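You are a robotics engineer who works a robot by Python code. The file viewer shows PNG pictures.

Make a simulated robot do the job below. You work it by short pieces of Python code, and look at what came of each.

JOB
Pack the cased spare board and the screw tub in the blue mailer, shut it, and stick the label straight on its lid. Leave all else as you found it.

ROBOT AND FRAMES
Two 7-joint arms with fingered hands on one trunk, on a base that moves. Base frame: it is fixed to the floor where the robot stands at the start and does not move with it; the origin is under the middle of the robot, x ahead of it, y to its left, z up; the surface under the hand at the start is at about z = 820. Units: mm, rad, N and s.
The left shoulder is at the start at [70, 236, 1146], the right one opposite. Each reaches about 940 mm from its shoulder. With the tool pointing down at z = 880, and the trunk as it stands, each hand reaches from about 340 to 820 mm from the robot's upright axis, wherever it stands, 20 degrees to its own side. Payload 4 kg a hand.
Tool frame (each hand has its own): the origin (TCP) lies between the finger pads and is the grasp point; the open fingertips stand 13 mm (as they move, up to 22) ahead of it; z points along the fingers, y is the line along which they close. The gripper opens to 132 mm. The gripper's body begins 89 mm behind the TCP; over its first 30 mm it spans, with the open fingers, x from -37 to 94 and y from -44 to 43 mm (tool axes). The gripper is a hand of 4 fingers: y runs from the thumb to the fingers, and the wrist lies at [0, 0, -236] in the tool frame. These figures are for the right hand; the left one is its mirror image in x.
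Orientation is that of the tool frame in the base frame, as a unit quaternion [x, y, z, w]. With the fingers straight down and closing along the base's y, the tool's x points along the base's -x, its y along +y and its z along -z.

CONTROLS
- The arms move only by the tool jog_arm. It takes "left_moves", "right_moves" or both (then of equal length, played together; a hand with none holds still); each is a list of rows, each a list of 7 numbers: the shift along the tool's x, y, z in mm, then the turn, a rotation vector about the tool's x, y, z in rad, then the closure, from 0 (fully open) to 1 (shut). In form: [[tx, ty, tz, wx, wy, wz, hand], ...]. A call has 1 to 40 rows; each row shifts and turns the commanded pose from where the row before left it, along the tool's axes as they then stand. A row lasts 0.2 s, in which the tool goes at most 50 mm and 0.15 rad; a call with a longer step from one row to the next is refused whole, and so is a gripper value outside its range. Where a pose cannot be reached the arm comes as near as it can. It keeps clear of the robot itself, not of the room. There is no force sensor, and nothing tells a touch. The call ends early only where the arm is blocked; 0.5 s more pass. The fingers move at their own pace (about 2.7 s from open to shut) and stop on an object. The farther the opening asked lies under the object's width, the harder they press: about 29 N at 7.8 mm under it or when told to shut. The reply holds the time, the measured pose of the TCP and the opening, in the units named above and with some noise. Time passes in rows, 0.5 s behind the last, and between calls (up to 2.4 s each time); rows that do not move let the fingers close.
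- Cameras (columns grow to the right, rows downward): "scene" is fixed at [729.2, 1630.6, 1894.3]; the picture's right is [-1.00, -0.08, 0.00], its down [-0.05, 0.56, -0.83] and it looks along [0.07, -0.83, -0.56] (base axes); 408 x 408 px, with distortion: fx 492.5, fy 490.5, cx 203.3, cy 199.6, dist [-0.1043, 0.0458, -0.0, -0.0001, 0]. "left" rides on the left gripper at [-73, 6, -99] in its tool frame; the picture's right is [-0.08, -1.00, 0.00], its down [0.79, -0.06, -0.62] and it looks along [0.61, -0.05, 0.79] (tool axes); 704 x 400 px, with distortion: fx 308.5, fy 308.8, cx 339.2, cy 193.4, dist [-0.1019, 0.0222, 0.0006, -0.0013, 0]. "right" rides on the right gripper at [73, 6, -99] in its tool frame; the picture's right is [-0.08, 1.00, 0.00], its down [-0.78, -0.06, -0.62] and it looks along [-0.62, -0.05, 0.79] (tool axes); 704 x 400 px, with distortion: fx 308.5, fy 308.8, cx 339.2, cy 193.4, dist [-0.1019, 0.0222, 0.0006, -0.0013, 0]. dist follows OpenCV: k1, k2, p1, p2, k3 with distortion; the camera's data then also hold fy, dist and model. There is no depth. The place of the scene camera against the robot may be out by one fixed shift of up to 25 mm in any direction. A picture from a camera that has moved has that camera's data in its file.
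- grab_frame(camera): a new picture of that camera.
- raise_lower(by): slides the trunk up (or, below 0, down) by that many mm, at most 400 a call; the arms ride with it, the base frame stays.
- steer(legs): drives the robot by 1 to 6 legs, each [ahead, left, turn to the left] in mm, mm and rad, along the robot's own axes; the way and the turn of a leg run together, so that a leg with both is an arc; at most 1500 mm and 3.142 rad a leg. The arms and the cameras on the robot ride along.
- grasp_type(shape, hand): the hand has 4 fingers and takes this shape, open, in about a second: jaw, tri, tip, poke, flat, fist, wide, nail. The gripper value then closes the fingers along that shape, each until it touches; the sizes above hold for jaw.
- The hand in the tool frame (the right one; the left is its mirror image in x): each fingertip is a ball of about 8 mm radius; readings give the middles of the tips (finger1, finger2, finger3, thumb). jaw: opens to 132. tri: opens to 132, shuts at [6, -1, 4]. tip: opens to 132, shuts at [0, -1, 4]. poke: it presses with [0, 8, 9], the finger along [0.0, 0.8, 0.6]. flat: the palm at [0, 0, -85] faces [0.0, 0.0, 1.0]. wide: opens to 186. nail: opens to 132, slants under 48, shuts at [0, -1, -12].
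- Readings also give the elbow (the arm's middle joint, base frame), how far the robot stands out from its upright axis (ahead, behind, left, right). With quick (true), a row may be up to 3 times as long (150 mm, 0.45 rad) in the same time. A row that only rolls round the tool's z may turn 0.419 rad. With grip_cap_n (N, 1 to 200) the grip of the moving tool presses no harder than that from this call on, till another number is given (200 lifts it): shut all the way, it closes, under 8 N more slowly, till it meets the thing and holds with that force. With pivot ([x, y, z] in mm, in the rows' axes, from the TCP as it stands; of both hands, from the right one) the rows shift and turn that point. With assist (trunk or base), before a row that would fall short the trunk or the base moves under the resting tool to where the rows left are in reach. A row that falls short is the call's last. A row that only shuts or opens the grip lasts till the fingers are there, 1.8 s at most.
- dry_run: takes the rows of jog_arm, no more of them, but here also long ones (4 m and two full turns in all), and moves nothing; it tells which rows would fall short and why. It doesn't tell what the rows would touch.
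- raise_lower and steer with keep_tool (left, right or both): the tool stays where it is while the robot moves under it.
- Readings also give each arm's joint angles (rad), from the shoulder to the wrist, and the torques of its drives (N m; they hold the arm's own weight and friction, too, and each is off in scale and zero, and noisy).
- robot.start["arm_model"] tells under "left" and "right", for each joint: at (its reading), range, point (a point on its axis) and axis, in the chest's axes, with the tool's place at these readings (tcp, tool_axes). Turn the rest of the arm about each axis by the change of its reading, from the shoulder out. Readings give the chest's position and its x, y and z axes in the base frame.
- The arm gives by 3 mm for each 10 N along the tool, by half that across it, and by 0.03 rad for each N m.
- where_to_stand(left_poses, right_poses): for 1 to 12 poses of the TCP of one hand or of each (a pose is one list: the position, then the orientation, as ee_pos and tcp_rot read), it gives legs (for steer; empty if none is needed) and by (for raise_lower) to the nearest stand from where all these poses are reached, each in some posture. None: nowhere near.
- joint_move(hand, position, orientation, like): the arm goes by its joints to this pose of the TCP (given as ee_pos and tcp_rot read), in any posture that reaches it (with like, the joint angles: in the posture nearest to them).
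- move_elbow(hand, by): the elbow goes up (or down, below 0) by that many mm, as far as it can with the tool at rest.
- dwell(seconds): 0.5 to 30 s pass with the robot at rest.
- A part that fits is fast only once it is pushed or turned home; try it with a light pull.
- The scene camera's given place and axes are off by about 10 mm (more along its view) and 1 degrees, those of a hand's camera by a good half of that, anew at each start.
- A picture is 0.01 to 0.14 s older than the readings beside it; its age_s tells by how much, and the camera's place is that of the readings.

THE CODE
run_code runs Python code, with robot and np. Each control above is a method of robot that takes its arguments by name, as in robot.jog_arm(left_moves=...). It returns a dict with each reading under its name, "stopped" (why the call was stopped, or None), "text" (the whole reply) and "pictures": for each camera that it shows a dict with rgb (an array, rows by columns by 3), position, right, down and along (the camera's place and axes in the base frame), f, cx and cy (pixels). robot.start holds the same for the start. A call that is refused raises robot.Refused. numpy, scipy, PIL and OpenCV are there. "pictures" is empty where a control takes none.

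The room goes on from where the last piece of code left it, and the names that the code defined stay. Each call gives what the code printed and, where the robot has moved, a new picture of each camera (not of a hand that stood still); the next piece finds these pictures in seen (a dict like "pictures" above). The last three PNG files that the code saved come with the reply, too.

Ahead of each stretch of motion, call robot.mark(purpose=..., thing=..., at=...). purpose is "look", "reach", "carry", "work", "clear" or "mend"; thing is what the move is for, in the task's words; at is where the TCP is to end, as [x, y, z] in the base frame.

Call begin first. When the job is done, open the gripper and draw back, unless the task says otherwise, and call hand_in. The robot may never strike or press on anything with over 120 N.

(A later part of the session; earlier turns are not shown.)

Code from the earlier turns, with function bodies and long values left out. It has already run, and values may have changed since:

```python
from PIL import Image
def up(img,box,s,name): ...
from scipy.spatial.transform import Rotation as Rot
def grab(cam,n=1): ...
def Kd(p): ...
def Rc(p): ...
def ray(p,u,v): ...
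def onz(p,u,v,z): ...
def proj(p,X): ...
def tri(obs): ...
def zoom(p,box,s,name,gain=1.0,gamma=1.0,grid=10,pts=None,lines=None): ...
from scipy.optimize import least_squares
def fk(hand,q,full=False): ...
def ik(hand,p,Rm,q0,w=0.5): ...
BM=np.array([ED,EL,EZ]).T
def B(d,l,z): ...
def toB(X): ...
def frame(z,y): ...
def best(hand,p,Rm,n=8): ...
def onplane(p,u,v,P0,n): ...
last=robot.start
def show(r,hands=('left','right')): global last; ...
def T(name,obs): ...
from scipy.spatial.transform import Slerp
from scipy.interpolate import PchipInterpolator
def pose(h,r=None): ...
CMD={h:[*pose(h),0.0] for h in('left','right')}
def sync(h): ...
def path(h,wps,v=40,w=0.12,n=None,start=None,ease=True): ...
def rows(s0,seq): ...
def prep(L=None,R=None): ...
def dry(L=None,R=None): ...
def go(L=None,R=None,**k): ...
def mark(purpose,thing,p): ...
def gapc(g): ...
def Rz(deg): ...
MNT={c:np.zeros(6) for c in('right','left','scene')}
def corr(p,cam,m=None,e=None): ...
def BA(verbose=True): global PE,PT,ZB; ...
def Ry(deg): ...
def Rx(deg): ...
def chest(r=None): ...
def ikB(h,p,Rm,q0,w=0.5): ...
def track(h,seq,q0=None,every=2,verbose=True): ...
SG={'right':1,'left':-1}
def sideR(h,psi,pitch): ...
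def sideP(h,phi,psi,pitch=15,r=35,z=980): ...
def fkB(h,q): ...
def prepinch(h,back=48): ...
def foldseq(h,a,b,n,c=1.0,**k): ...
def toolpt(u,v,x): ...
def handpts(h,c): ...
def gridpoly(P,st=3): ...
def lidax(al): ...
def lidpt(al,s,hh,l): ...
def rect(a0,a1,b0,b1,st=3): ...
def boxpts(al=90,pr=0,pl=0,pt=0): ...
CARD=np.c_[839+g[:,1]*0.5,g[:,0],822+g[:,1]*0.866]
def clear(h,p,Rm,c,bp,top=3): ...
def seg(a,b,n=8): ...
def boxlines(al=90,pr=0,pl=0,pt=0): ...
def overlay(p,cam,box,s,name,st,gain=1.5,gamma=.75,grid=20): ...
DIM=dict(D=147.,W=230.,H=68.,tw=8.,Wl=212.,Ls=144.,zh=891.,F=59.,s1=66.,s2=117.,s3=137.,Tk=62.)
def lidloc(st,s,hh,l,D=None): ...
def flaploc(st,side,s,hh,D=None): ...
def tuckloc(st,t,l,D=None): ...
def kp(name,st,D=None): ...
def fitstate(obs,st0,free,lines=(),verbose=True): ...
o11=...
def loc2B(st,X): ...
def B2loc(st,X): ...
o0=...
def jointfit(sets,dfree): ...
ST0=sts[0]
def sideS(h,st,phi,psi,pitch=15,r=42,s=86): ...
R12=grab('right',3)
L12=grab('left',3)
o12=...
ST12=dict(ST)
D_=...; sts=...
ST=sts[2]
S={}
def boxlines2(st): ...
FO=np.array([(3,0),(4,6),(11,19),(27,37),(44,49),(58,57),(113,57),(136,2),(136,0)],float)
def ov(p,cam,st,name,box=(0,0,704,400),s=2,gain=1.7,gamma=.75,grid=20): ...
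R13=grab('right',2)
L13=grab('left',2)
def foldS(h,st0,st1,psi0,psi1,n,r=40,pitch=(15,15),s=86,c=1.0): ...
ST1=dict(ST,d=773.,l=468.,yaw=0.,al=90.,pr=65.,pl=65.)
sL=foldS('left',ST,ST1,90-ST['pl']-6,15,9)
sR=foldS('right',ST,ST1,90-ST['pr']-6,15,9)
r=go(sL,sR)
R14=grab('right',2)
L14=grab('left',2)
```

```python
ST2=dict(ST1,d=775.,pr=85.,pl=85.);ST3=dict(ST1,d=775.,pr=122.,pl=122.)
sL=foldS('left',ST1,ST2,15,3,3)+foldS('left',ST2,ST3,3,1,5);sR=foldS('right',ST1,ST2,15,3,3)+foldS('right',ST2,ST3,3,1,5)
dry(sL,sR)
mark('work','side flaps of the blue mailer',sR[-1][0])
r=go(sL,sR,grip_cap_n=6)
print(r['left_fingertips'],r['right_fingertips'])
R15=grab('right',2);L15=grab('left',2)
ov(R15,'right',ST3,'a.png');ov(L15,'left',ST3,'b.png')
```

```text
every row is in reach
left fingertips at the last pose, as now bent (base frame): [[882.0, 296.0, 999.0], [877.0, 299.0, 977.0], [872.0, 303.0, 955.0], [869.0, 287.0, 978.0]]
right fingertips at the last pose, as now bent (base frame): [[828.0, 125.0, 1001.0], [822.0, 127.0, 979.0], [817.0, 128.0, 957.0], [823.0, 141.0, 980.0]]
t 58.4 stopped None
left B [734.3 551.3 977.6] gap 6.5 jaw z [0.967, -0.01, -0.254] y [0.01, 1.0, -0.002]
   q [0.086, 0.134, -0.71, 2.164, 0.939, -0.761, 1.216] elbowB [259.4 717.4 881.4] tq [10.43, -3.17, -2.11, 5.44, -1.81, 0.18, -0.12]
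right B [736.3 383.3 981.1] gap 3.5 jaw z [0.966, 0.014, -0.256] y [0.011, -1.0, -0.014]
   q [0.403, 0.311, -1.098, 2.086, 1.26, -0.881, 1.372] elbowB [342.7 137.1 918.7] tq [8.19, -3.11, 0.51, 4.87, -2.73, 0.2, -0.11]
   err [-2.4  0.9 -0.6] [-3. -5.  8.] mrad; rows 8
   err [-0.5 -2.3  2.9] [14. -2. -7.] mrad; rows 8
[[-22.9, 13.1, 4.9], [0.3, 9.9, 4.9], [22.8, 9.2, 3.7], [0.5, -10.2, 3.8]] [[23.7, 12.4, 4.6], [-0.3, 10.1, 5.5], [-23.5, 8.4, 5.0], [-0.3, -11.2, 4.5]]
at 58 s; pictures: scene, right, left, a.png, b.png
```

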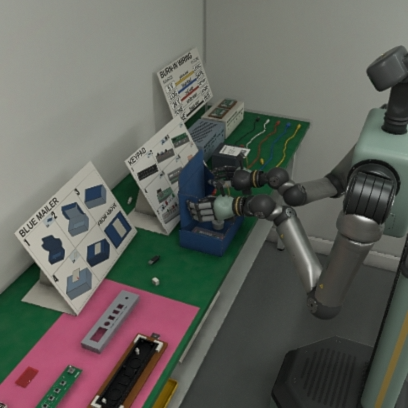

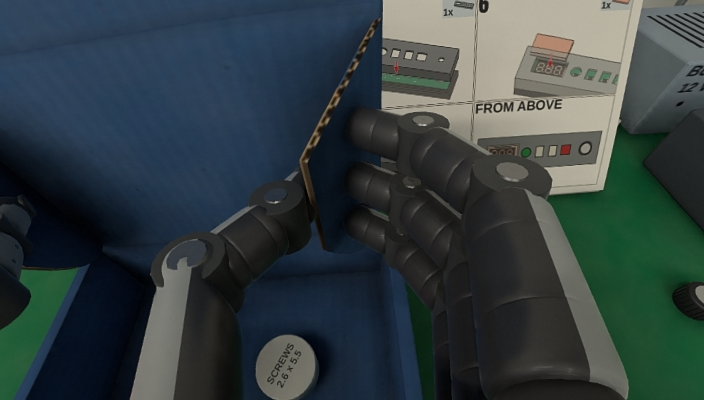

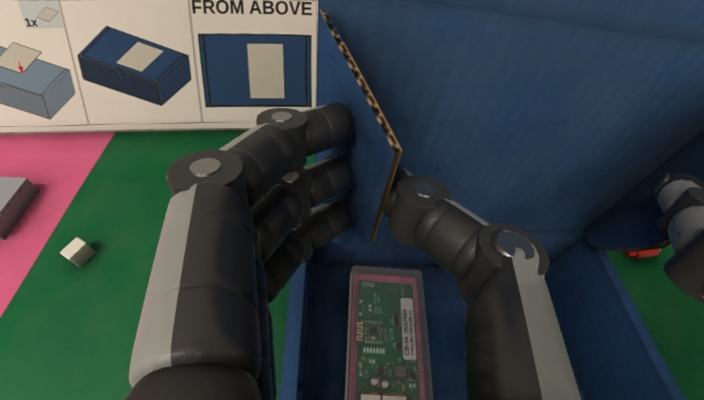

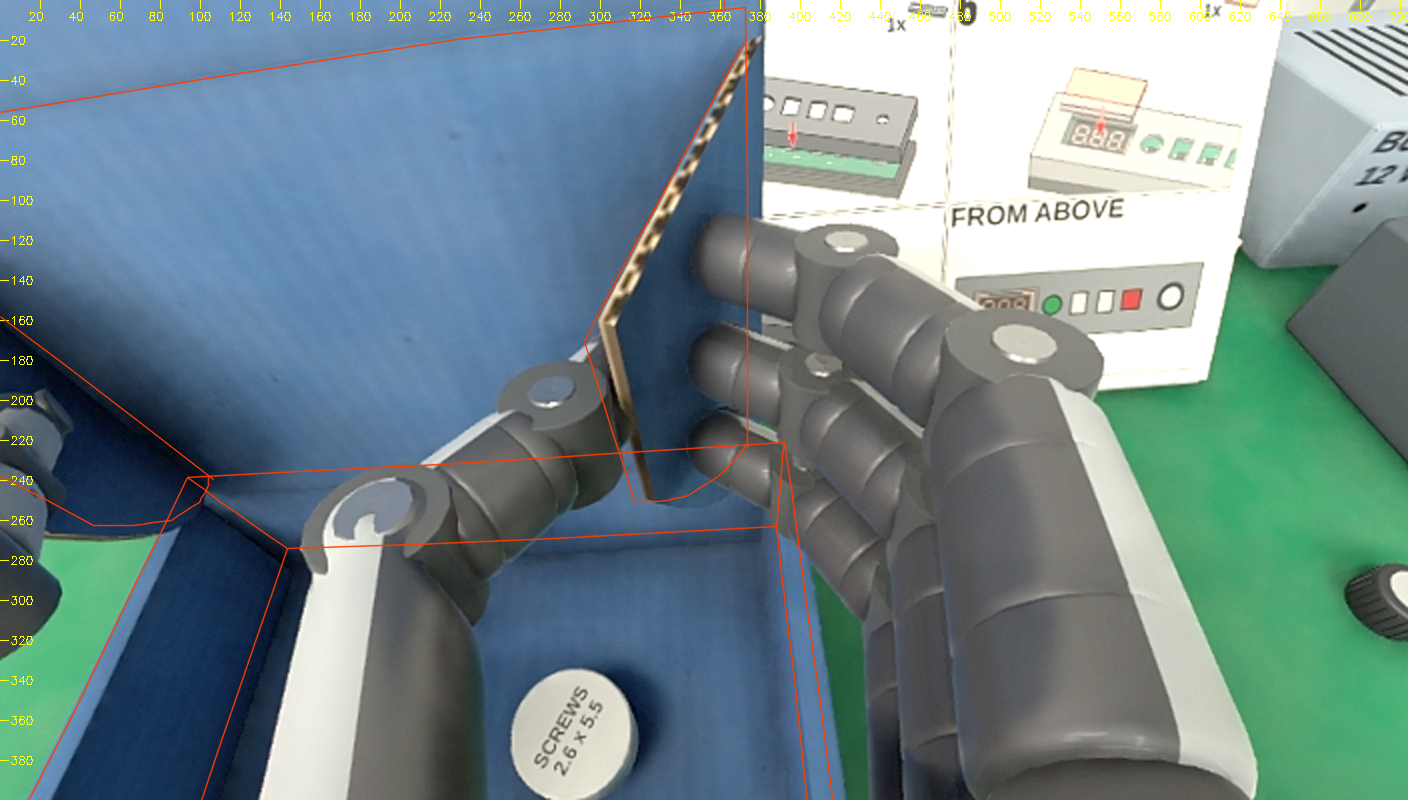

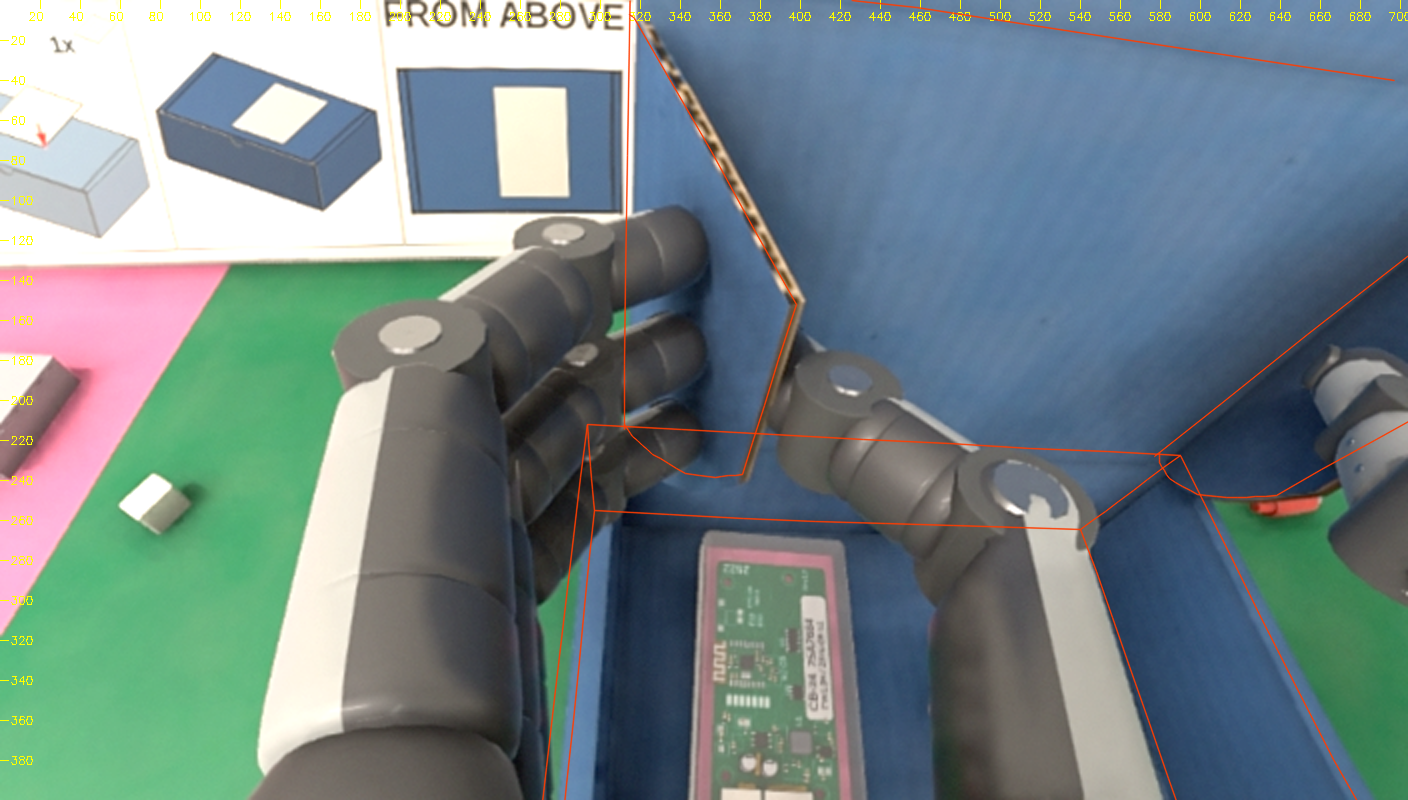

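```python
S={}
for h in('left','right'):
    p,Rm,_=CMD[h]
    S[h]=[(p+np.array([0,-SG[h]*a,0]),Rm,gapc(g)) for a,g in((2,14),(7,24),(12,33),(15,38))]
mark('clear','side flaps of the blue mailer',S['right'][-1][0])
r=go(S['left'],S['right'])
R16=grab('right',2);L16=grab('left',2)
ST4=dict(ST3,pr=95.,pl=95.,d=770.)
ov(R16,'right',ST4,'a.png');ov(L16,'left',ST4,'b.png')
```

```text
t 59.9 stopped None
left B [734.9 565.9 976.7] gap 40.9 jaw z [0.966, -0.014, -0.257] y [0.015, 1.0, 0.001]
   q [0.072, 0.175, -0.682, 2.183, 0.894, -0.782, 1.262] elbowB [255.2 736.1 883. ] tq [11.02, -0.91, 0.34, 6.46, -0.9, 1.16, -0.24]
right B [736.7 369.4 980.2] gap 38.9 jaw z [0.967, 0.017, -0.256] y [0.017, -1.0, -0.002]
   q [0.374, 0.342, -1.061, 2.112, 1.204, -0.881, 1.389] elbowB [334.7 129.2 919.9] tq [9.76, -0.39, 3.49, 5.3, -0.56, 0.82, -0.02]
   err [-1.9  0.5 -1.5] [ 1. -1.  3.] mrad; rows 4
   err [-0.1 -1.2  2. ] [ 2. -3. -1.] mrad; rows 4
at 60 s; pictures: scene, right, left, a.png, b.png
```

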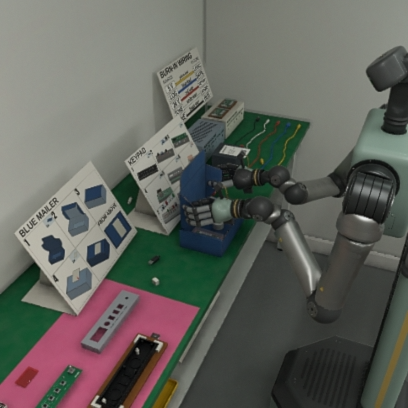

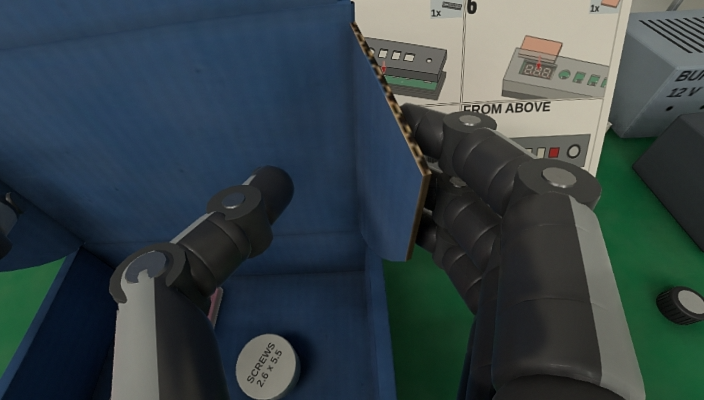

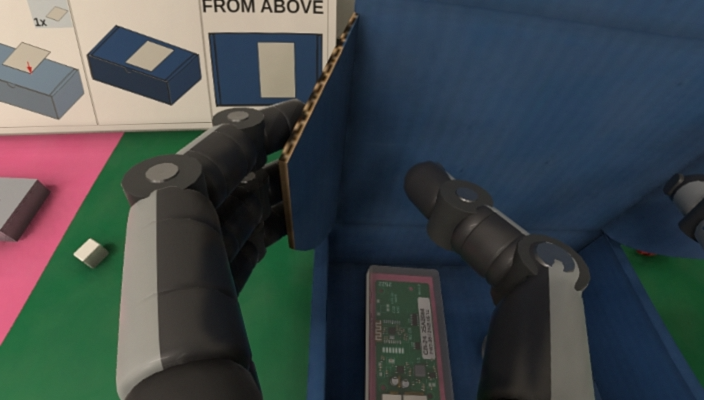

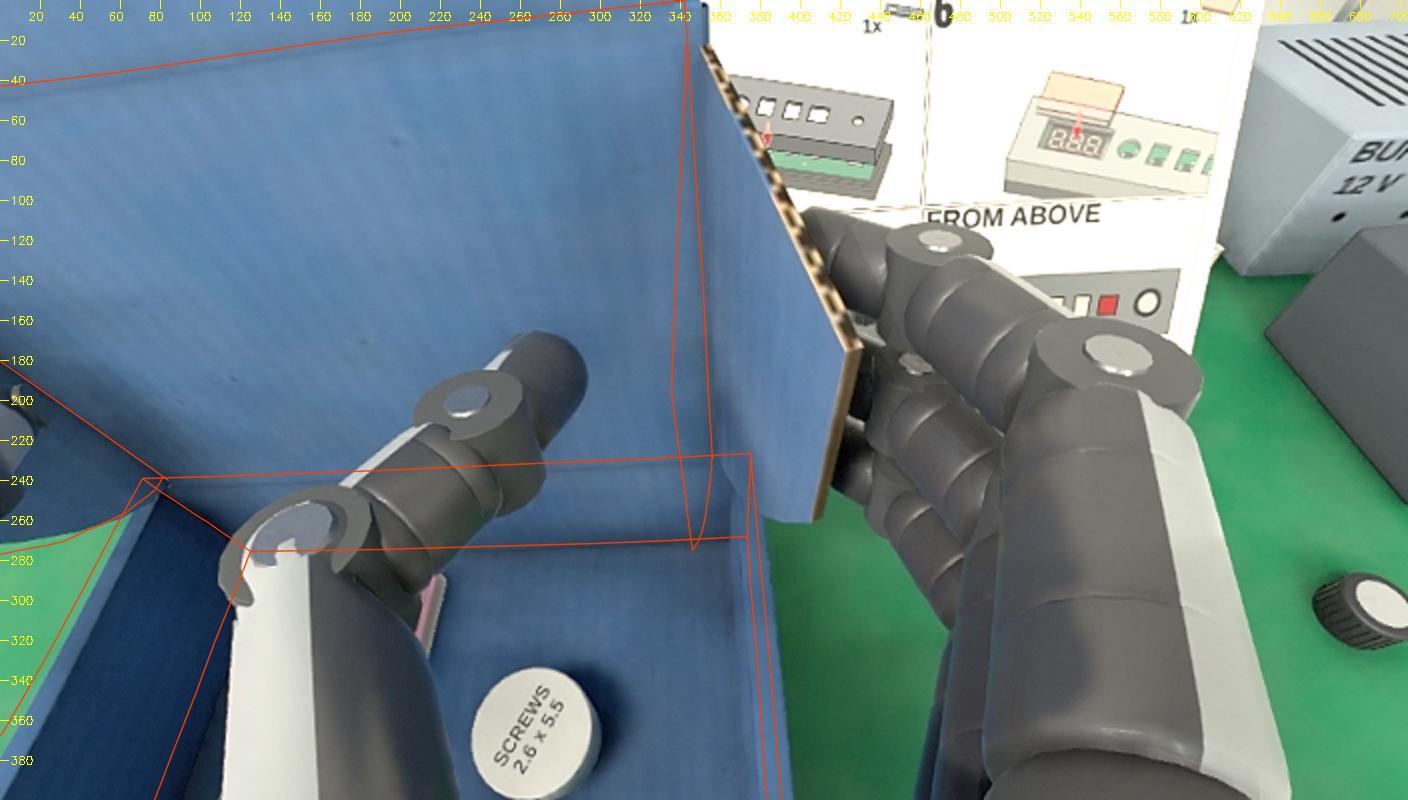

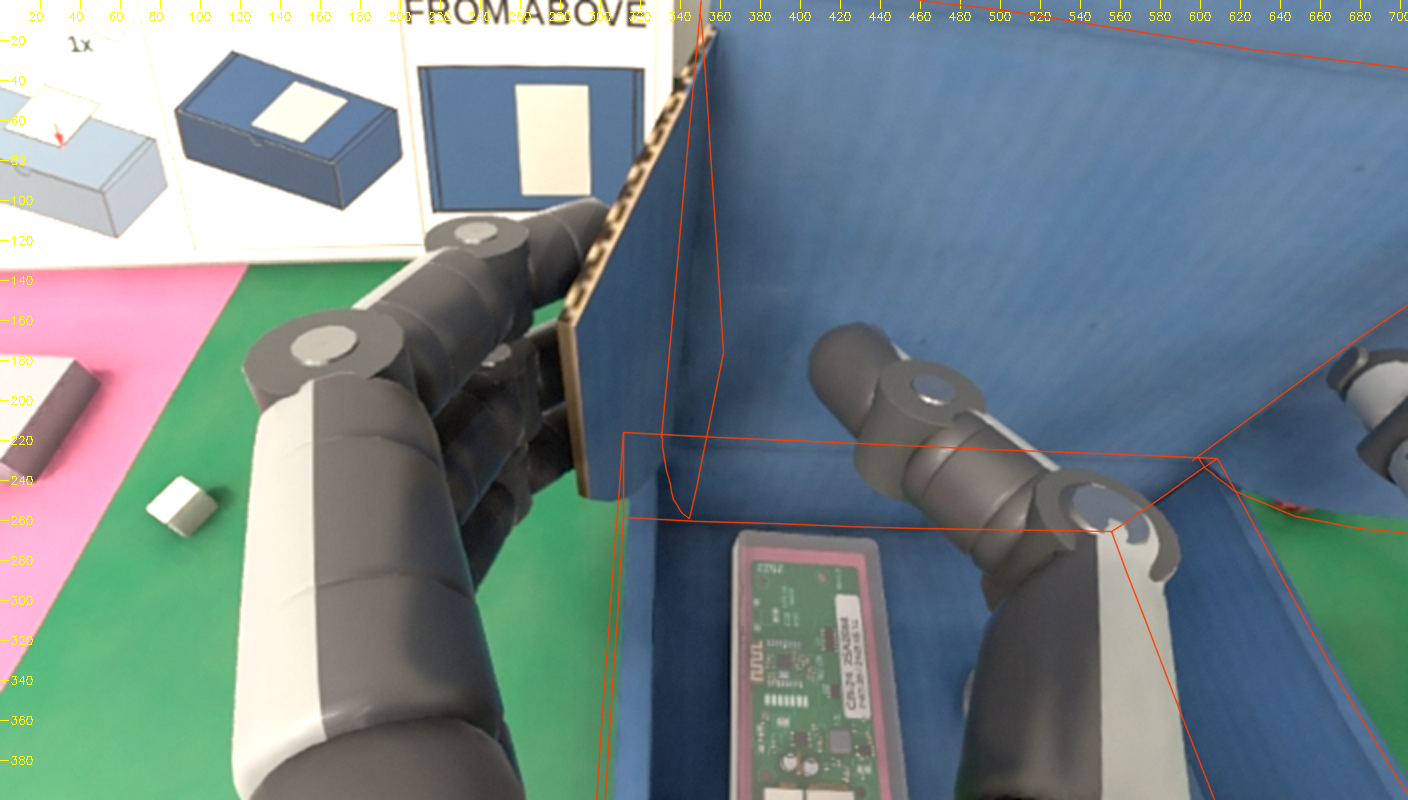

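```python
zoom(R16,(40,0,460,400),3,'a.png',gain=2.2,gamma=.7,grid=20)
zoom(L16,(250,0,670,400),3,'b.png',gain=2.2,gamma=.7,grid=20)
def lidfr(st,v):
    u,n=lidax(st['al']);return Rz(st['yaw'])@(v[0]*u+v[1]*n+v[2]*np.array([0,1.,0]))
def bpose(h,st,phi,tilt=14,pitch=30,s=104,r=33,D=50):
    """thumb tip on the flap's outer face, fingers behind the lid"""
    sd=-SG[h];f=np.radians(phi);t=np.radians(tilt);b=np.radians(pitch)
    hh=r*np.sin(f)-9.5*np.cos(f);ll=sd*(DIM['Wl']/2+r*np.cos(f)+9.5*np.sin(f))
    Tt=loc2B(st,lidloc(st,s,hh,ll))
    y=lidfr(st,[0,-np.cos(t),-sd*np.sin(t)]);z0=lidfr(st,[0,np.sin(t),-sd*np.cos(t)])
    z=z0*np.cos(b)+lidfr(st,[-1,0,0])*np.sin(b);Rm=frame(z,y);g=D-18
    return Tt-Rm@np.array([0,-10-g/2,4]),Rm,gapc(g)
def tuckpose(st,phi,ph,t=38,l=-25,lean=20):
    q=dict(st,pt=phi);tip=loc2B(q,tuckloc(q,t,l));a=np.radians(ph);b=np.radians(lean)
    y=lidfr(st,[np.sin(a),-np.cos(a),0]);z=lidfr(st,[-np.cos(a)*np.cos(b),-np.sin(a)*np.cos(b),np.sin(b)]);Rm=frame(z,y)
    return tip-Rm@np.array([0,0,3]),Rm
st=dict(ST4,d=772.)
c_,A_=chest()
def bestB(h,p,Rm,n=8):
    b=best(h,A_.T@(B(*p)-c_),A_.T@BM@Rm,n)
    return None if b is None else(round(float(b[0]),2),[round(x,2) for x in b[1].tolist()],toB(c_+A_@fk(h,b[1],True)[2][3]).round())
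for h in('right','left'):
    for al in(90,60,35,10):
        p,Rm,c=bpose(h,dict(st,al=al),97);print(h,al,p,bestB(h,p,Rm))
for phi,ph in((0,20),(60,65),(125,110)):
    p,Rm=tuckpose(st,phi,ph);print('tuck',phi,p,bestB('right',p,Rm))
```

```text
right 90 [764.2 363.  997. ] (0.24, [1.56, 0.45, -1.7, 0.83, -1.22, 1.11, 1.85], array([ 521.,   94., 1217.]))
right 60 [712.2 363.  978.9] (0.74, [1.39, 0.91, -1.5, 1.64, -0.72, 0.55, 1.94], array([ 427.,  -37., 1183.]))
right 35 [680.7 363.  945.4] (0.62, [0.7, 0.96, -0.81, 1.9, -0.78, 0.18, 1.43], array([ 349.,  -52., 1072.]))
right 10 [666.2 363.  901.7] (0.58, [0.16, 0.77, -0.36, 1.93, -0.73, 0.07, 0.75], array([263., -12., 975.]))
left 90 [764.2 573.  997. ] (0.23, [1.57, 0.53, -1.71, 0.86, -1.24, 1.12, 1.83], array([ 522.,  836., 1219.]))
left 60 [712.2 573.  978.9] (0.21, [0.92, 0.82, -0.73, 1.57, -1.26, 0.36, 1.67], array([ 424.,  929., 1092.]))
left 35 [680.7 573.  945.4] (0.61, [0.57, 1.0, -0.65, 1.9, -0.83, 0.21, 1.4], array([ 340.,  973., 1068.]))
left 10 [666.2 573.  901.7] (0.58, [0.06, 0.73, -0.17, 1.93, -0.84, 0.09, 0.7], array([253., 919., 964.]))
tuck 0 [ 771.   442.  1074.1] (0.14, [1.74, 0.42, -1.42, 1.51, -1.33, 0.01, 2.62], array([ 520.,  105., 1285.]))
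tuck 60 [ 736.5  442.  1053.7] (0.33, [0.86, 0.57, -0.89, 2.19, -0.79, -1.13, 1.81], array([ 439.,   51., 1041.]))
tuck 125 [ 738.2  442.  1010.7] (0.63, [0.11, 0.29, -0.75, 1.89, 0.43, 0.04, 0.07], array([255., 141., 890.]))
at 60 s; pictures: a.png, b.png
```

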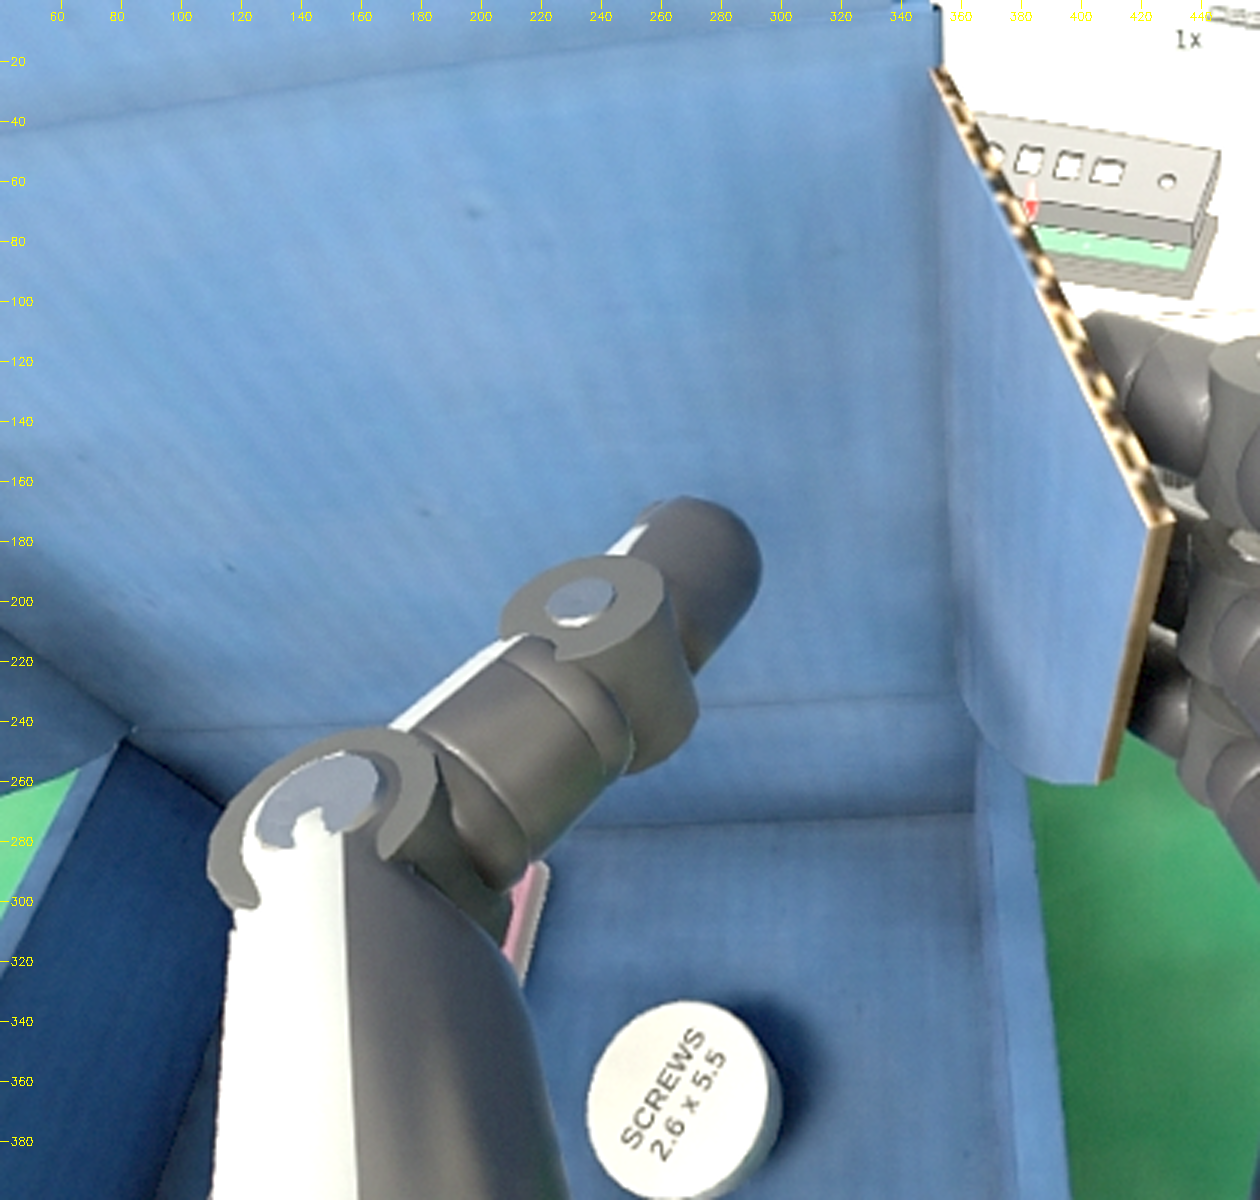

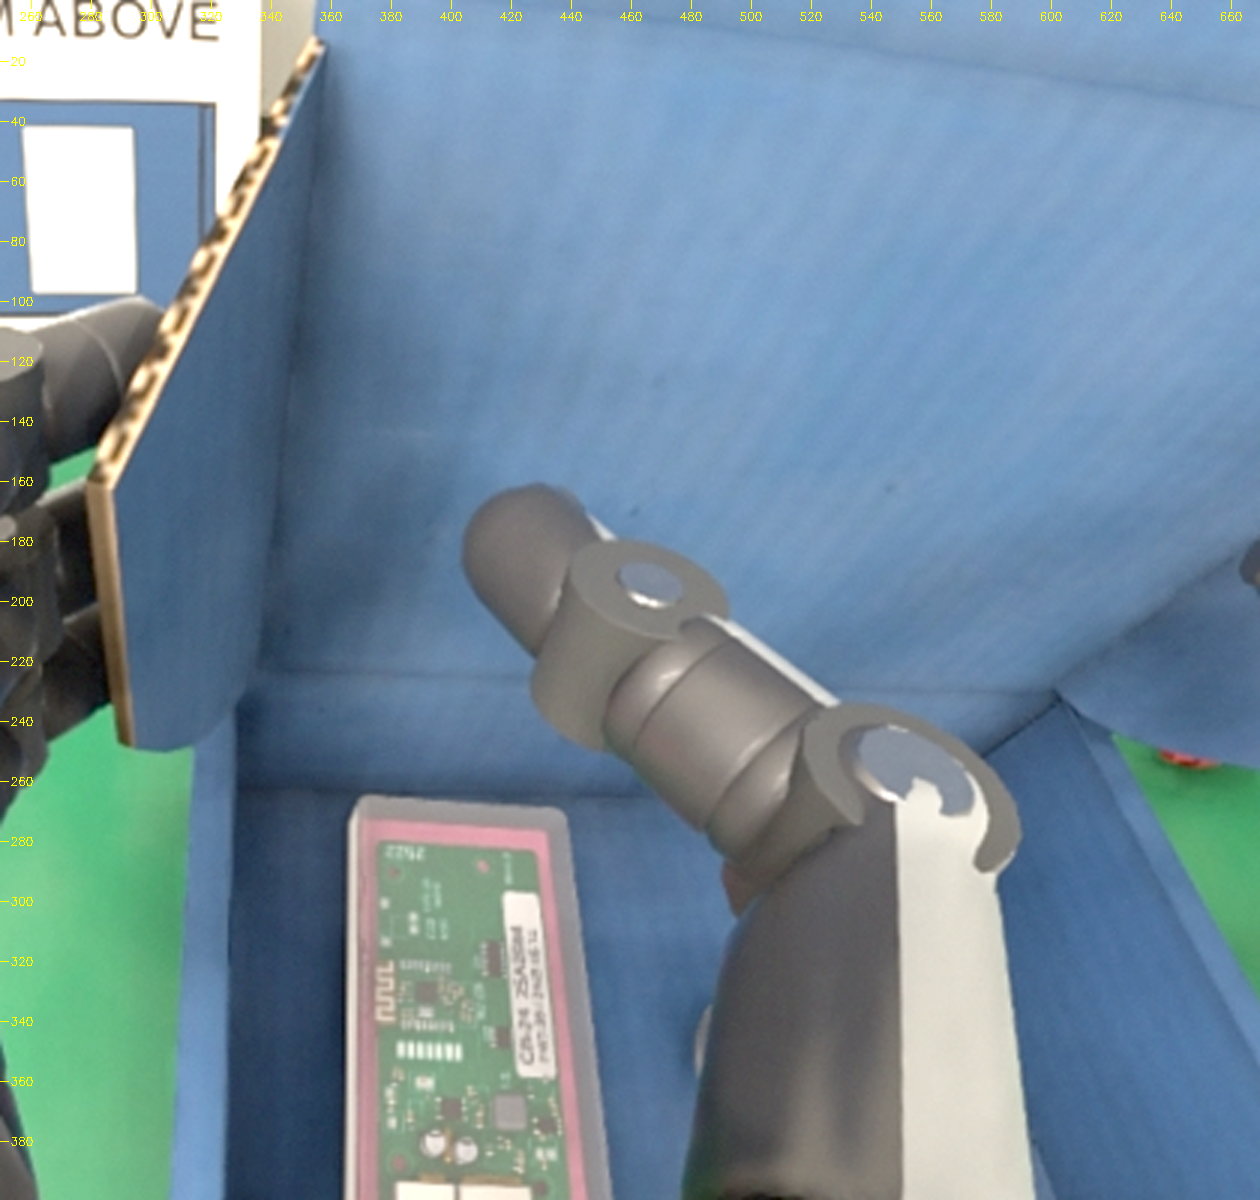

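```python
o16=[(R16,'right',{'iBt_L':(81,246),'iBb_R':(364.5,271),'lid_R':(352,2),'f3_R':(352,23),'f2_R':(426.5,173),'f1_R':(408.5,260)}),
(L16,'left',{'iBt_R':(602.5,233),'iBb_L':(328,263),'f3_L':(355,13),'f2_L':(283,161),'f1_L':(292,247.5)})]
MNT0={c:MNT[c].copy() for c in MNT}
def jointfit2(sets,dfree,verbose=True):
    x0=list(MNT['right'])+list(MNT['left'])+[DIM[k] for k in dfree]+[st[k] for _,st,fr in sets for k in fr]
    npic=sum(len(o) for o,_,_ in sets);nx=len(x0);x0=x0+[0.]*(3*npic)
    def unp(x):
        D=dict(DIM);D.update(zip(dfree,map(float,x[12:])));i=12+len(dfree);sts=[]
        for _,st,fr in sets:
            s=dict(st);s.update(zip(fr,map(float,x[i:i+len(fr)])));i+=len(fr);sts.append(s)
        return {'right':x[:6],'left':x[6:12]},D,sts,x[nx:].reshape(-1,3)
    def f(x,det=False):
        m,D,sts,e=unp(x);res=[];j=0
        for (obs,_,_),st in zip(sets,sts):
            for p,c,o in obs:
                er=proj(corr(p,c,m[c],np.r_[e[j],0,0,0]),np.array([kp(n,st,D) for n in o])@BM.T)-np.array(list(o.values()));res.append(er.ravel());j+=1
                if det: print({n:v.round(1).tolist() for n,v in zip(o,er) if np.abs(v).max()>2},end=' ')
        res.append((m['right']-MNT0['right'])/[1.2,1.2,1.2,.003,.003,.003]);res.append((m['left']-MNT0['left'])/[3,3,3,.006,.006,.006]);res.append(e.ravel()/0.8)
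        return np.concatenate(res)
    s=least_squares(f,x0,loss='soft_l1',f_scale=1.5,x_scale='jac',max_nfev=30);f(s.x,True);m,D,sts,e=unp(s.x);print()
    for o in[D]+sts: print({k:round(v,1) for k,v in o.items()})
    for c in m: print(c,m[c][:3],1000*m[c][3:])
    return m,D,sts
F6=['d','l','yaw','al','pr','pl']
SETS=[(o0,sts[0],F6),(o11,sts[1],F6+['pitch','roll','z']),(o12,sts[2],F6),(o16,dict(ST4,pr=72.,pl=72.),F6)]
m_,D_,sts=jointfit2(SETS,['D','W','H','tw','Wl','Ls','F','s1','s2','s3'])
```

```text
{'Bb_R': [0.3, -2.6]} {} {} {} {'iBb_R': [-2.3, 1.4], 'iBt_R': [2.7, -1.5]} {} {'iBb_L': [0.4, -3.0]} {} {'iBt_R': [-1.2, -2.0]} {} {} {'iBb_L': [-2.4, -0.2]} 
{'D': 146.4, 'W': 232.1, 'H': 68.9, 'tw': 8.1, 'Wl': 209.9, 'Ls': 143.3, 'zh': 891.0, 'F': 57.5, 's1': 60.6, 's2': 114.8, 's3': 136.7, 'Tk': 62.0}
{'d': 780.8, 'l': 470.2, 'yaw': 0.4, 'al': 90.3, 'pr': -1.9, 'pl': -0.7, 'pt': 0.0, 'pitch': 0.0, 'roll': 0.0, 'z': 0.0}
{'d': 761.1, 'l': 462.8, 'yaw': -2.0, 'al': 93.3, 'pr': 20.0, 'pl': 37.4, 'pt': 0.0, 'pitch': -0.7, 'roll': -0.2, 'z': -0.5}
{'d': 756.0, 'l': 467.4, 'yaw': -0.3, 'al': 89.0, 'pr': 6.9, 'pl': 15.2, 'pt': 0.0, 'pitch': 0.0, 'roll': 0.0, 'z': 0.0}
{'d': 769.6, 'l': 466.5, 'yaw': 0.6, 'al': 91.1, 'pr': 71.8, 'pl': 68.7, 'pt': 0.0, 'pitch': 0.0, 'roll': 0.0, 'z': 0.0}
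right [ 0.6 -0.1  2.9] [-11.9  -7.1  -6.8]
left [-7.4  1.2 -1.5] [2.  4.4 6.6]
at 60 s; pictures: none, as the robot has not moved
```

```python
def tipcirc(p,cam,h,m,r,rad=8.2):
    c=corr(p,cam,m);pp,Rm=pose(h,r);out=[]
    for t in r[h+'_fingertips']:
        X=B(*(pp+Rm@np.array(t)));v=X-c['position'];dist=np.linalg.norm(v);v/=dist
        a=np.cross(v,[0,0,1]);a/=np.linalg.norm(a);b=np.cross(v,a)
        out.append(proj(c,[X+rad*(a*np.cos(k)+b*np.sin(k)) for k in np.linspace(0,2*np.pi,25)]))
    return out
def two(p,cam,r,box,name):
    ims=[]
    for m in(MNT[cam],m_[cam]):
        zoom(p,box,5,'t.png',gain=2.2,gamma=.7,grid=20,lines=tipcirc(p,cam,cam,m,r));ims.append(np.array(Image.open('t.png')))
    Image.fromarray(np.vstack(ims)).save(name)
rr=robot.grab_frame(camera='right')
print([k for k in rr if 'tips' in k])
two(R16,'right',last,(230,90,470,215),'a.png');two(L16,'left',last,(240,90,480,215),'b.png')
```

```text
[]
at 60 s; pictures: a.png, t.png, b.png
```

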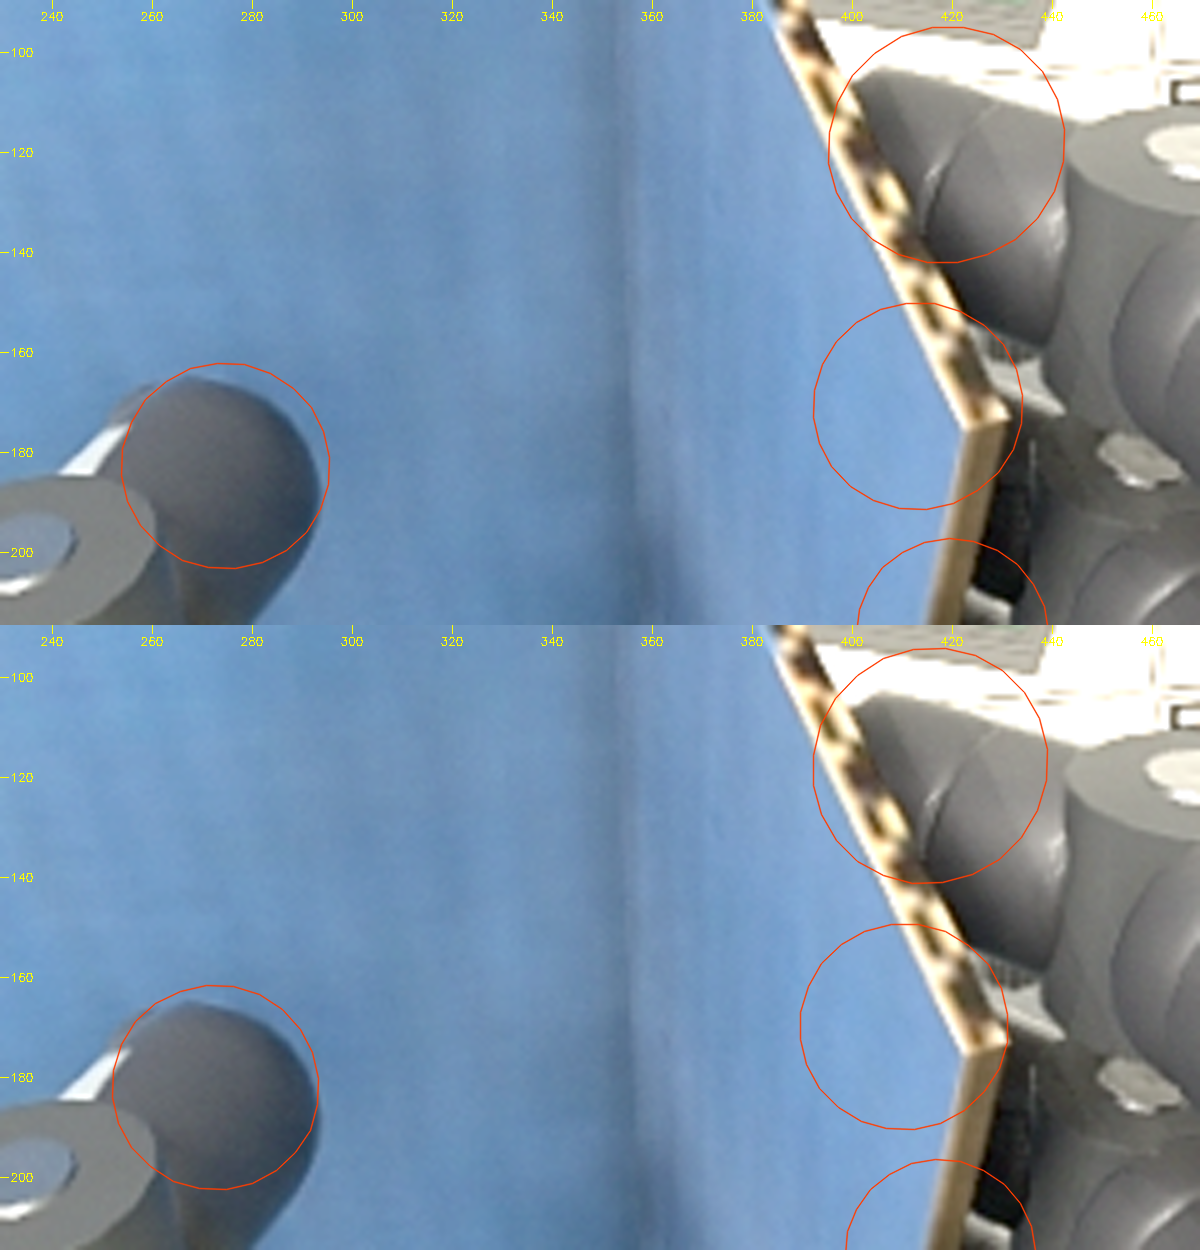

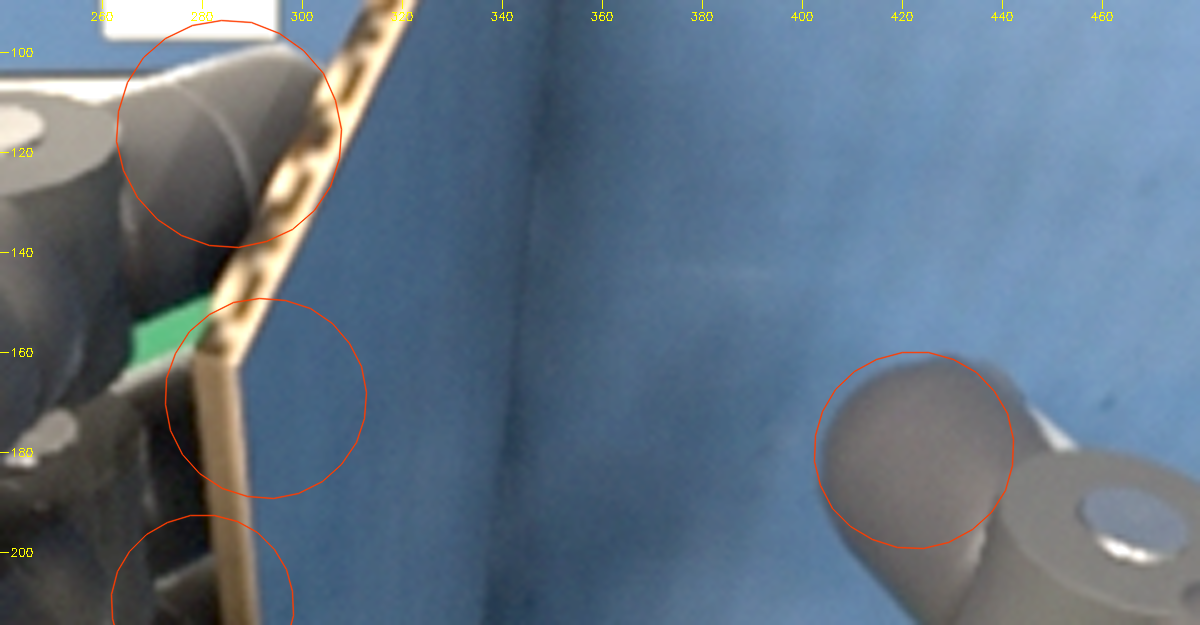

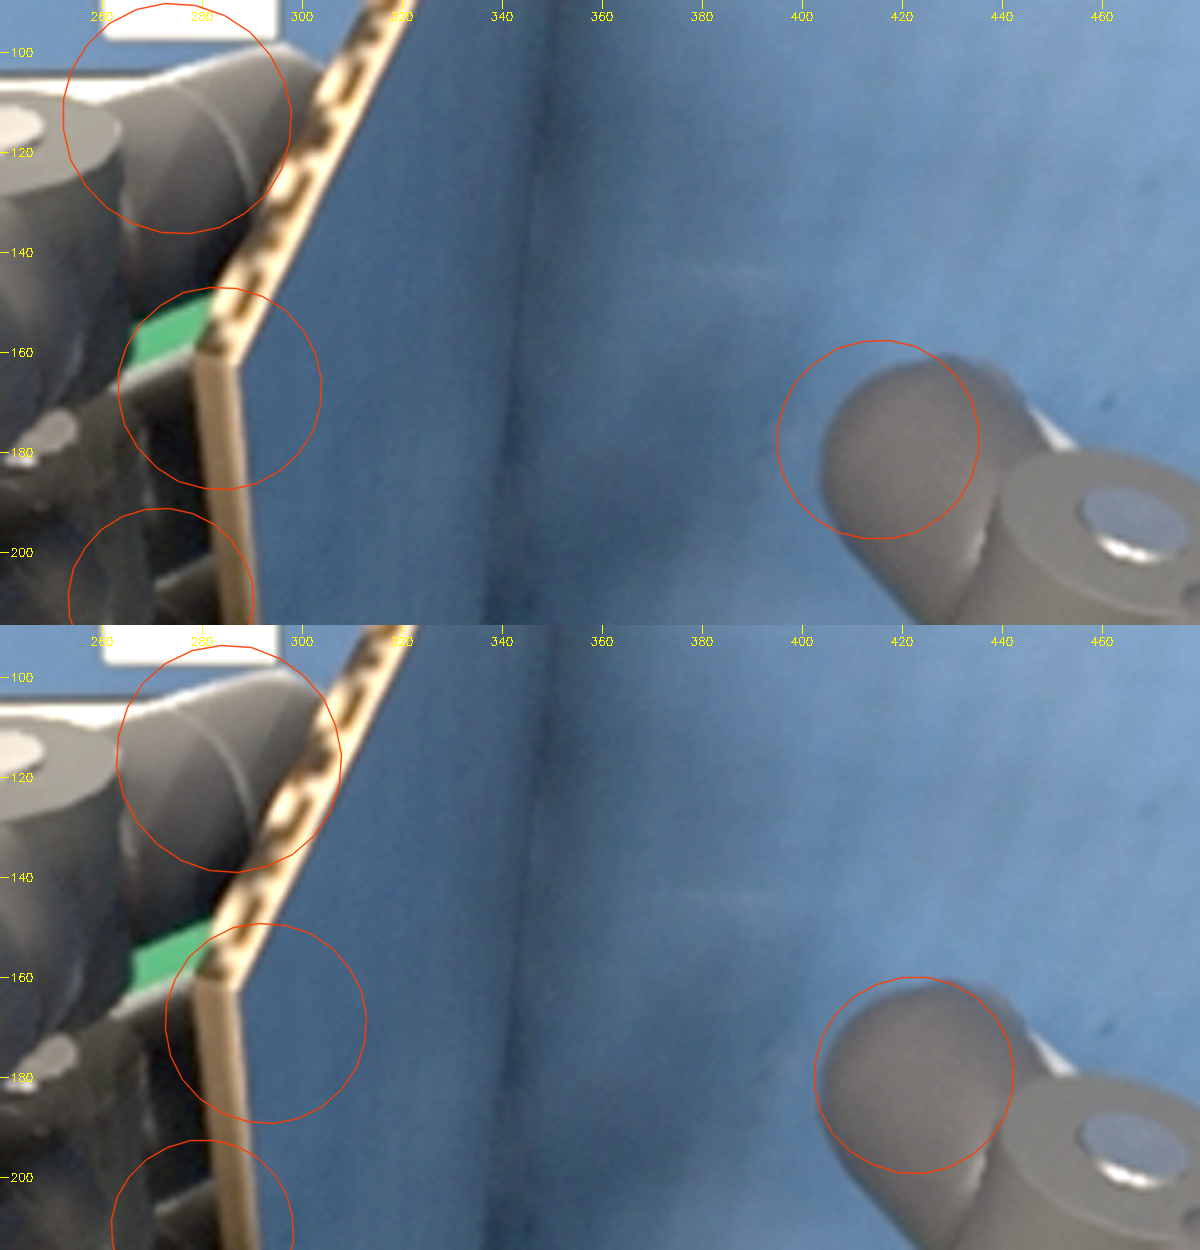

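```python
MNT.update({c:m_[c].copy() for c in m_});DIM.update(D_);ST=sts[3]
FO=np.array([(3,0),(4,6),(11,19),(28,37),(46,49.5),(60.5,57.5),(115,57.5),(136.7,2),(136.7,0)],float);FG=gridpoly(FO)
LG=rect(0,143.3,-105,105);TG=rect(0,62,-100,100)
g=rect(-146.4,1.5,822,889.5);g2=rect(-116,116,822,889.5)
WL=np.concatenate([np.c_[g[:,0],0*g[:,0]+l,g[:,1]] for l in(-114.5,-109.5,109.5,114.5)]+[np.c_[0*g2[:,0]+d,g2[:,0],g2[:,1]] for d in(-145,0)])
def bpts(st):
    o={'lid':lidloc(st,LG[:,0],0*LG[:,0],LG[:,1]),'flapR':flaploc(st,-1,FG[:,0],FG[:,1]),'flapL':flaploc(st,1,FG[:,0],FG[:,1]),'tuck':tuckloc(st,TG[:,0],TG[:,1]),'walls':WL}
    o={k:loc2B(st,v) for k,v in o.items()};o['card']=CARD;return o
def mid(Ra,Rb,t): return Slerp([0,1],Rot.from_matrix([Ra,Rb]))(t).as_matrix()
def chk(h,sq,st,top=1):
    bp=bpts(st);print(h,' '.join('%d:%s'%(i,'/'.join('%.0f %s-%s'%c for c in clear(h,*s,bp,top))) for i,s in enumerate(sq)))
def handhand(sL,sR):
    n=max(len(sL),len(sR));o=[]
    for i in range(n):
        a=sL[min(i,len(sL)-1)];b=sR[min(i,len(sR)-1)]
        A,_=handpts('left',a[2]);Bq,_=handpts('right',b[2]);XA=a[0]+A[:,:3]@a[1].T;XB=b[0]+Bq[:,:3]@b[1].T
        o.append(round(float((np.linalg.norm(XA[:,None]-XB[None],axis=2)-A[:,3][:,None]-Bq[:,3][None]).min())))
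    print('hand-hand',o)
stq=dict(ST,pr=56.,pl=56.)
pT,RT=tuckpose(stq,0,20);pT0=pT+np.array([-6,-12,46])
R0_=CMD['right'][1]
sR=path('right',[((728,352,980),Rz(8)@R0_,None),((690,345,992),Rz(14)@R0_,None),((690,385,1075),mid(Rz(14)@R0_,RT,.55),gapc(44)),((735,420,1122),mid(Rz(14)@R0_,RT,.92),None),(pT0,RT,None)],v=32,w=0.13)
pB,RB,cB=bpose('left',stq,50);pB0=pB+np.array([0,16,0]);L0_=CMD['left'][1]
sL=path('left',[((727,583,978),Rz(-8)@L0_,None),((688,595,982),Rz(-18)@L0_,None),((695,660,995),mid(Rz(-18)@L0_,RB,.6),cB),((750,662,997),mid(Rz(-18)@L0_,RB,.92),None),(pB0,RB,None)],v=32,w=0.13)
print(len(sL),len(sR),pB0,pT0)
chk('right',sR,stq);chk('left',sL,stq);handhand(sL,sR);dry(sL,sR)
```

```text
17 16 [777.2 613.1 996.8] [ 766.5  428.5 1120.9]
right 0:-9 flapR-fd 1:-3 flapR-tip2 2:9 flapR-tip0 3:13 flapR-tip0 4:12 flapR-tip1 5:15 flapR-tip2 6:18 flapR-tip2 7:30 flapR-tip2 8:43 flapR-tip2 9:45 tuck-tip0 10:43 tuck-tip0 11:35 tuck-tip2 12:24 tuck-tip2 13:16 tuck-tip2 14:16 tuck-tip2 15:24 tuck-tip2
left 0:-5 flapL-fd 1:1 flapL-tip2 2:8 flapL-tip0 3:13 flapL-tip0 4:18 flapL-tip0 5:25 flapL-tip0 6:32 flapL-tip0 7:38 flapL-tip0 8:43 flapL-tip0 9:44 flapL-tip0 10:42 flapL-tip0 11:40 flapL-tip0 12:44 flapL-tip0 13:48 flapL-ttip 14:44 flapL-ttip 15:25 flapL-ttip 16:17 flapL-ttip
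hand-hand [88, 121, 146, 165, 185, 203, 212, 221, 228, 234, 238, 238, 236, 225, 207, 180, 168]
right hand would fall short: row 8, 9, 10, 11, 12 (row 8: joint 5, 7 at its end (1 is at the shoulder); short by 10.0 mm and 0.07 rad; another posture of the arm reaches the last pose; with assist the robot looks for a place from which the rows are in reach)
left fingertips at the last pose, as now bent (base frame): [[944.0, 310.0, 1014.0], [950.0, 320.0, 994.0], [959.0, 329.0, 974.0], [903.0, 351.0, 996.0]]
right fingertips at the last pose, as now bent (base frame): [[893.0, 181.0, 1135.0], [889.0, 160.0, 1128.0], [887.0, 138.0, 1121.0], [838.0, 176.0, 1111.0]]
at 60 s; pictures: scene
```

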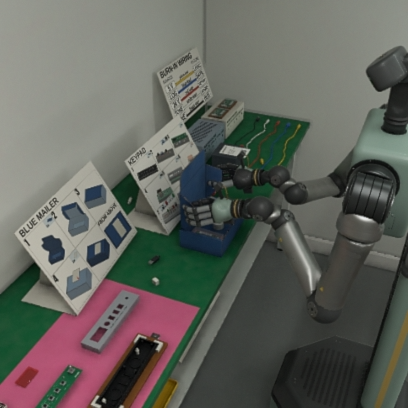

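```python
def jpath(h,start,q0,q1,Rend,pts,ts,c1,N,endease=True):
    vel=np.ones(N)
    if endease: vel[-1]=.5
    tt=np.cumsum(vel)/vel.sum();fp=PchipInterpolator(ts,np.array([start[0]]+list(pts)))
    d0=Rot.from_matrix(start[1]@fkB(h,q0)[1].T).as_rotvec();d1=Rot.from_matrix(Rend@fkB(h,q1)[1].T).as_rotvec()
    return [(fp(t),Rot.from_rotvec(d0*(1-t)+d1*t).as_matrix()@fkB(h,q0+(q1-q0)*t)[1],start[2]*(1-t)+c1*t) for t in tt]
def tuckseq(st,a,b,n,c=1.0,**k):
    return [(*tuckpose(st,a[0]+(b[0]-a[0])*t,a[1]+(b[1]-a[1])*t,**k),c) for t in np.linspace(0,1,n+1)[1:]]
def short(r): return [l for l in r['text'].split('\n') if 'short' in l or 'every' in l]
for lead,lean,lt in((20,20,-25),(28,25,-45),(28,12,-45)):
    pT,RT=tuckpose(stq,0,lead,lean=lean,l=lt);pT0=pT+np.array([-4,-12,46])
    s1=path('right',[((728,352,980),Rz(8)@R0_,None),((692,340,990),Rz(20)@R0_,None)],n=4,ease=False)
    qa=track('right',s1,verbose=False)
    qb,e=ikB('right',pT0,RT,np.array([1.74,0.42,-1.42,1.51,-1.33,0.01,2.62]),w=1)
    s2=jpath('right',s1[-1],qa,qb,RT,[(690,345,1050),(725,385,1118),pT0],[0,.35,.75,1],gapc(44),13)
    s3=path('right',[(pT,RT,None)],start=s2[-1],n=3)+tuckseq(stq,(0,lead),(60,68),6,lean=lean,l=lt)+tuckseq(stq,(60,68),(125,108),6,lean=lean,l=lt)
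    rw=np.array(rows(CMD['right'],s1+s2+s3))
    print(lead,lean,lt,np.round(qb,2).tolist(),round(e,1),np.linalg.norm(rw[:,3:6],axis=1).max()*1000,short(robot.dry_run(**prep(None,s1+s2+s3))))
```

```text
20 20 -25 [1.82, 0.42, -1.39, 1.46, -1.4, 0.1, 2.59] 0.0 143.87752376721141 ['every row is in reach']
28 25 -45 [1.75, 0.59, -1.35, 1.67, -1.27, 0.01, 2.56] 0.0 139.46084611569373 ['every row is in reach']
28 12 -45 [1.85, 0.43, -1.43, 1.6, -1.44, -0.07, 2.68] 0.0 140.37716718372286 ['right hand would fall short: row 31, 32 (row 31: joint 3, 7 at its end (1 is at the shoulder); short by 7.0 mm and 0.105 rad; another posture of the arm reaches the last pose; with assist the robot looks for a place from which the rows are in reach)']
at 60 s; pictures: scene
```

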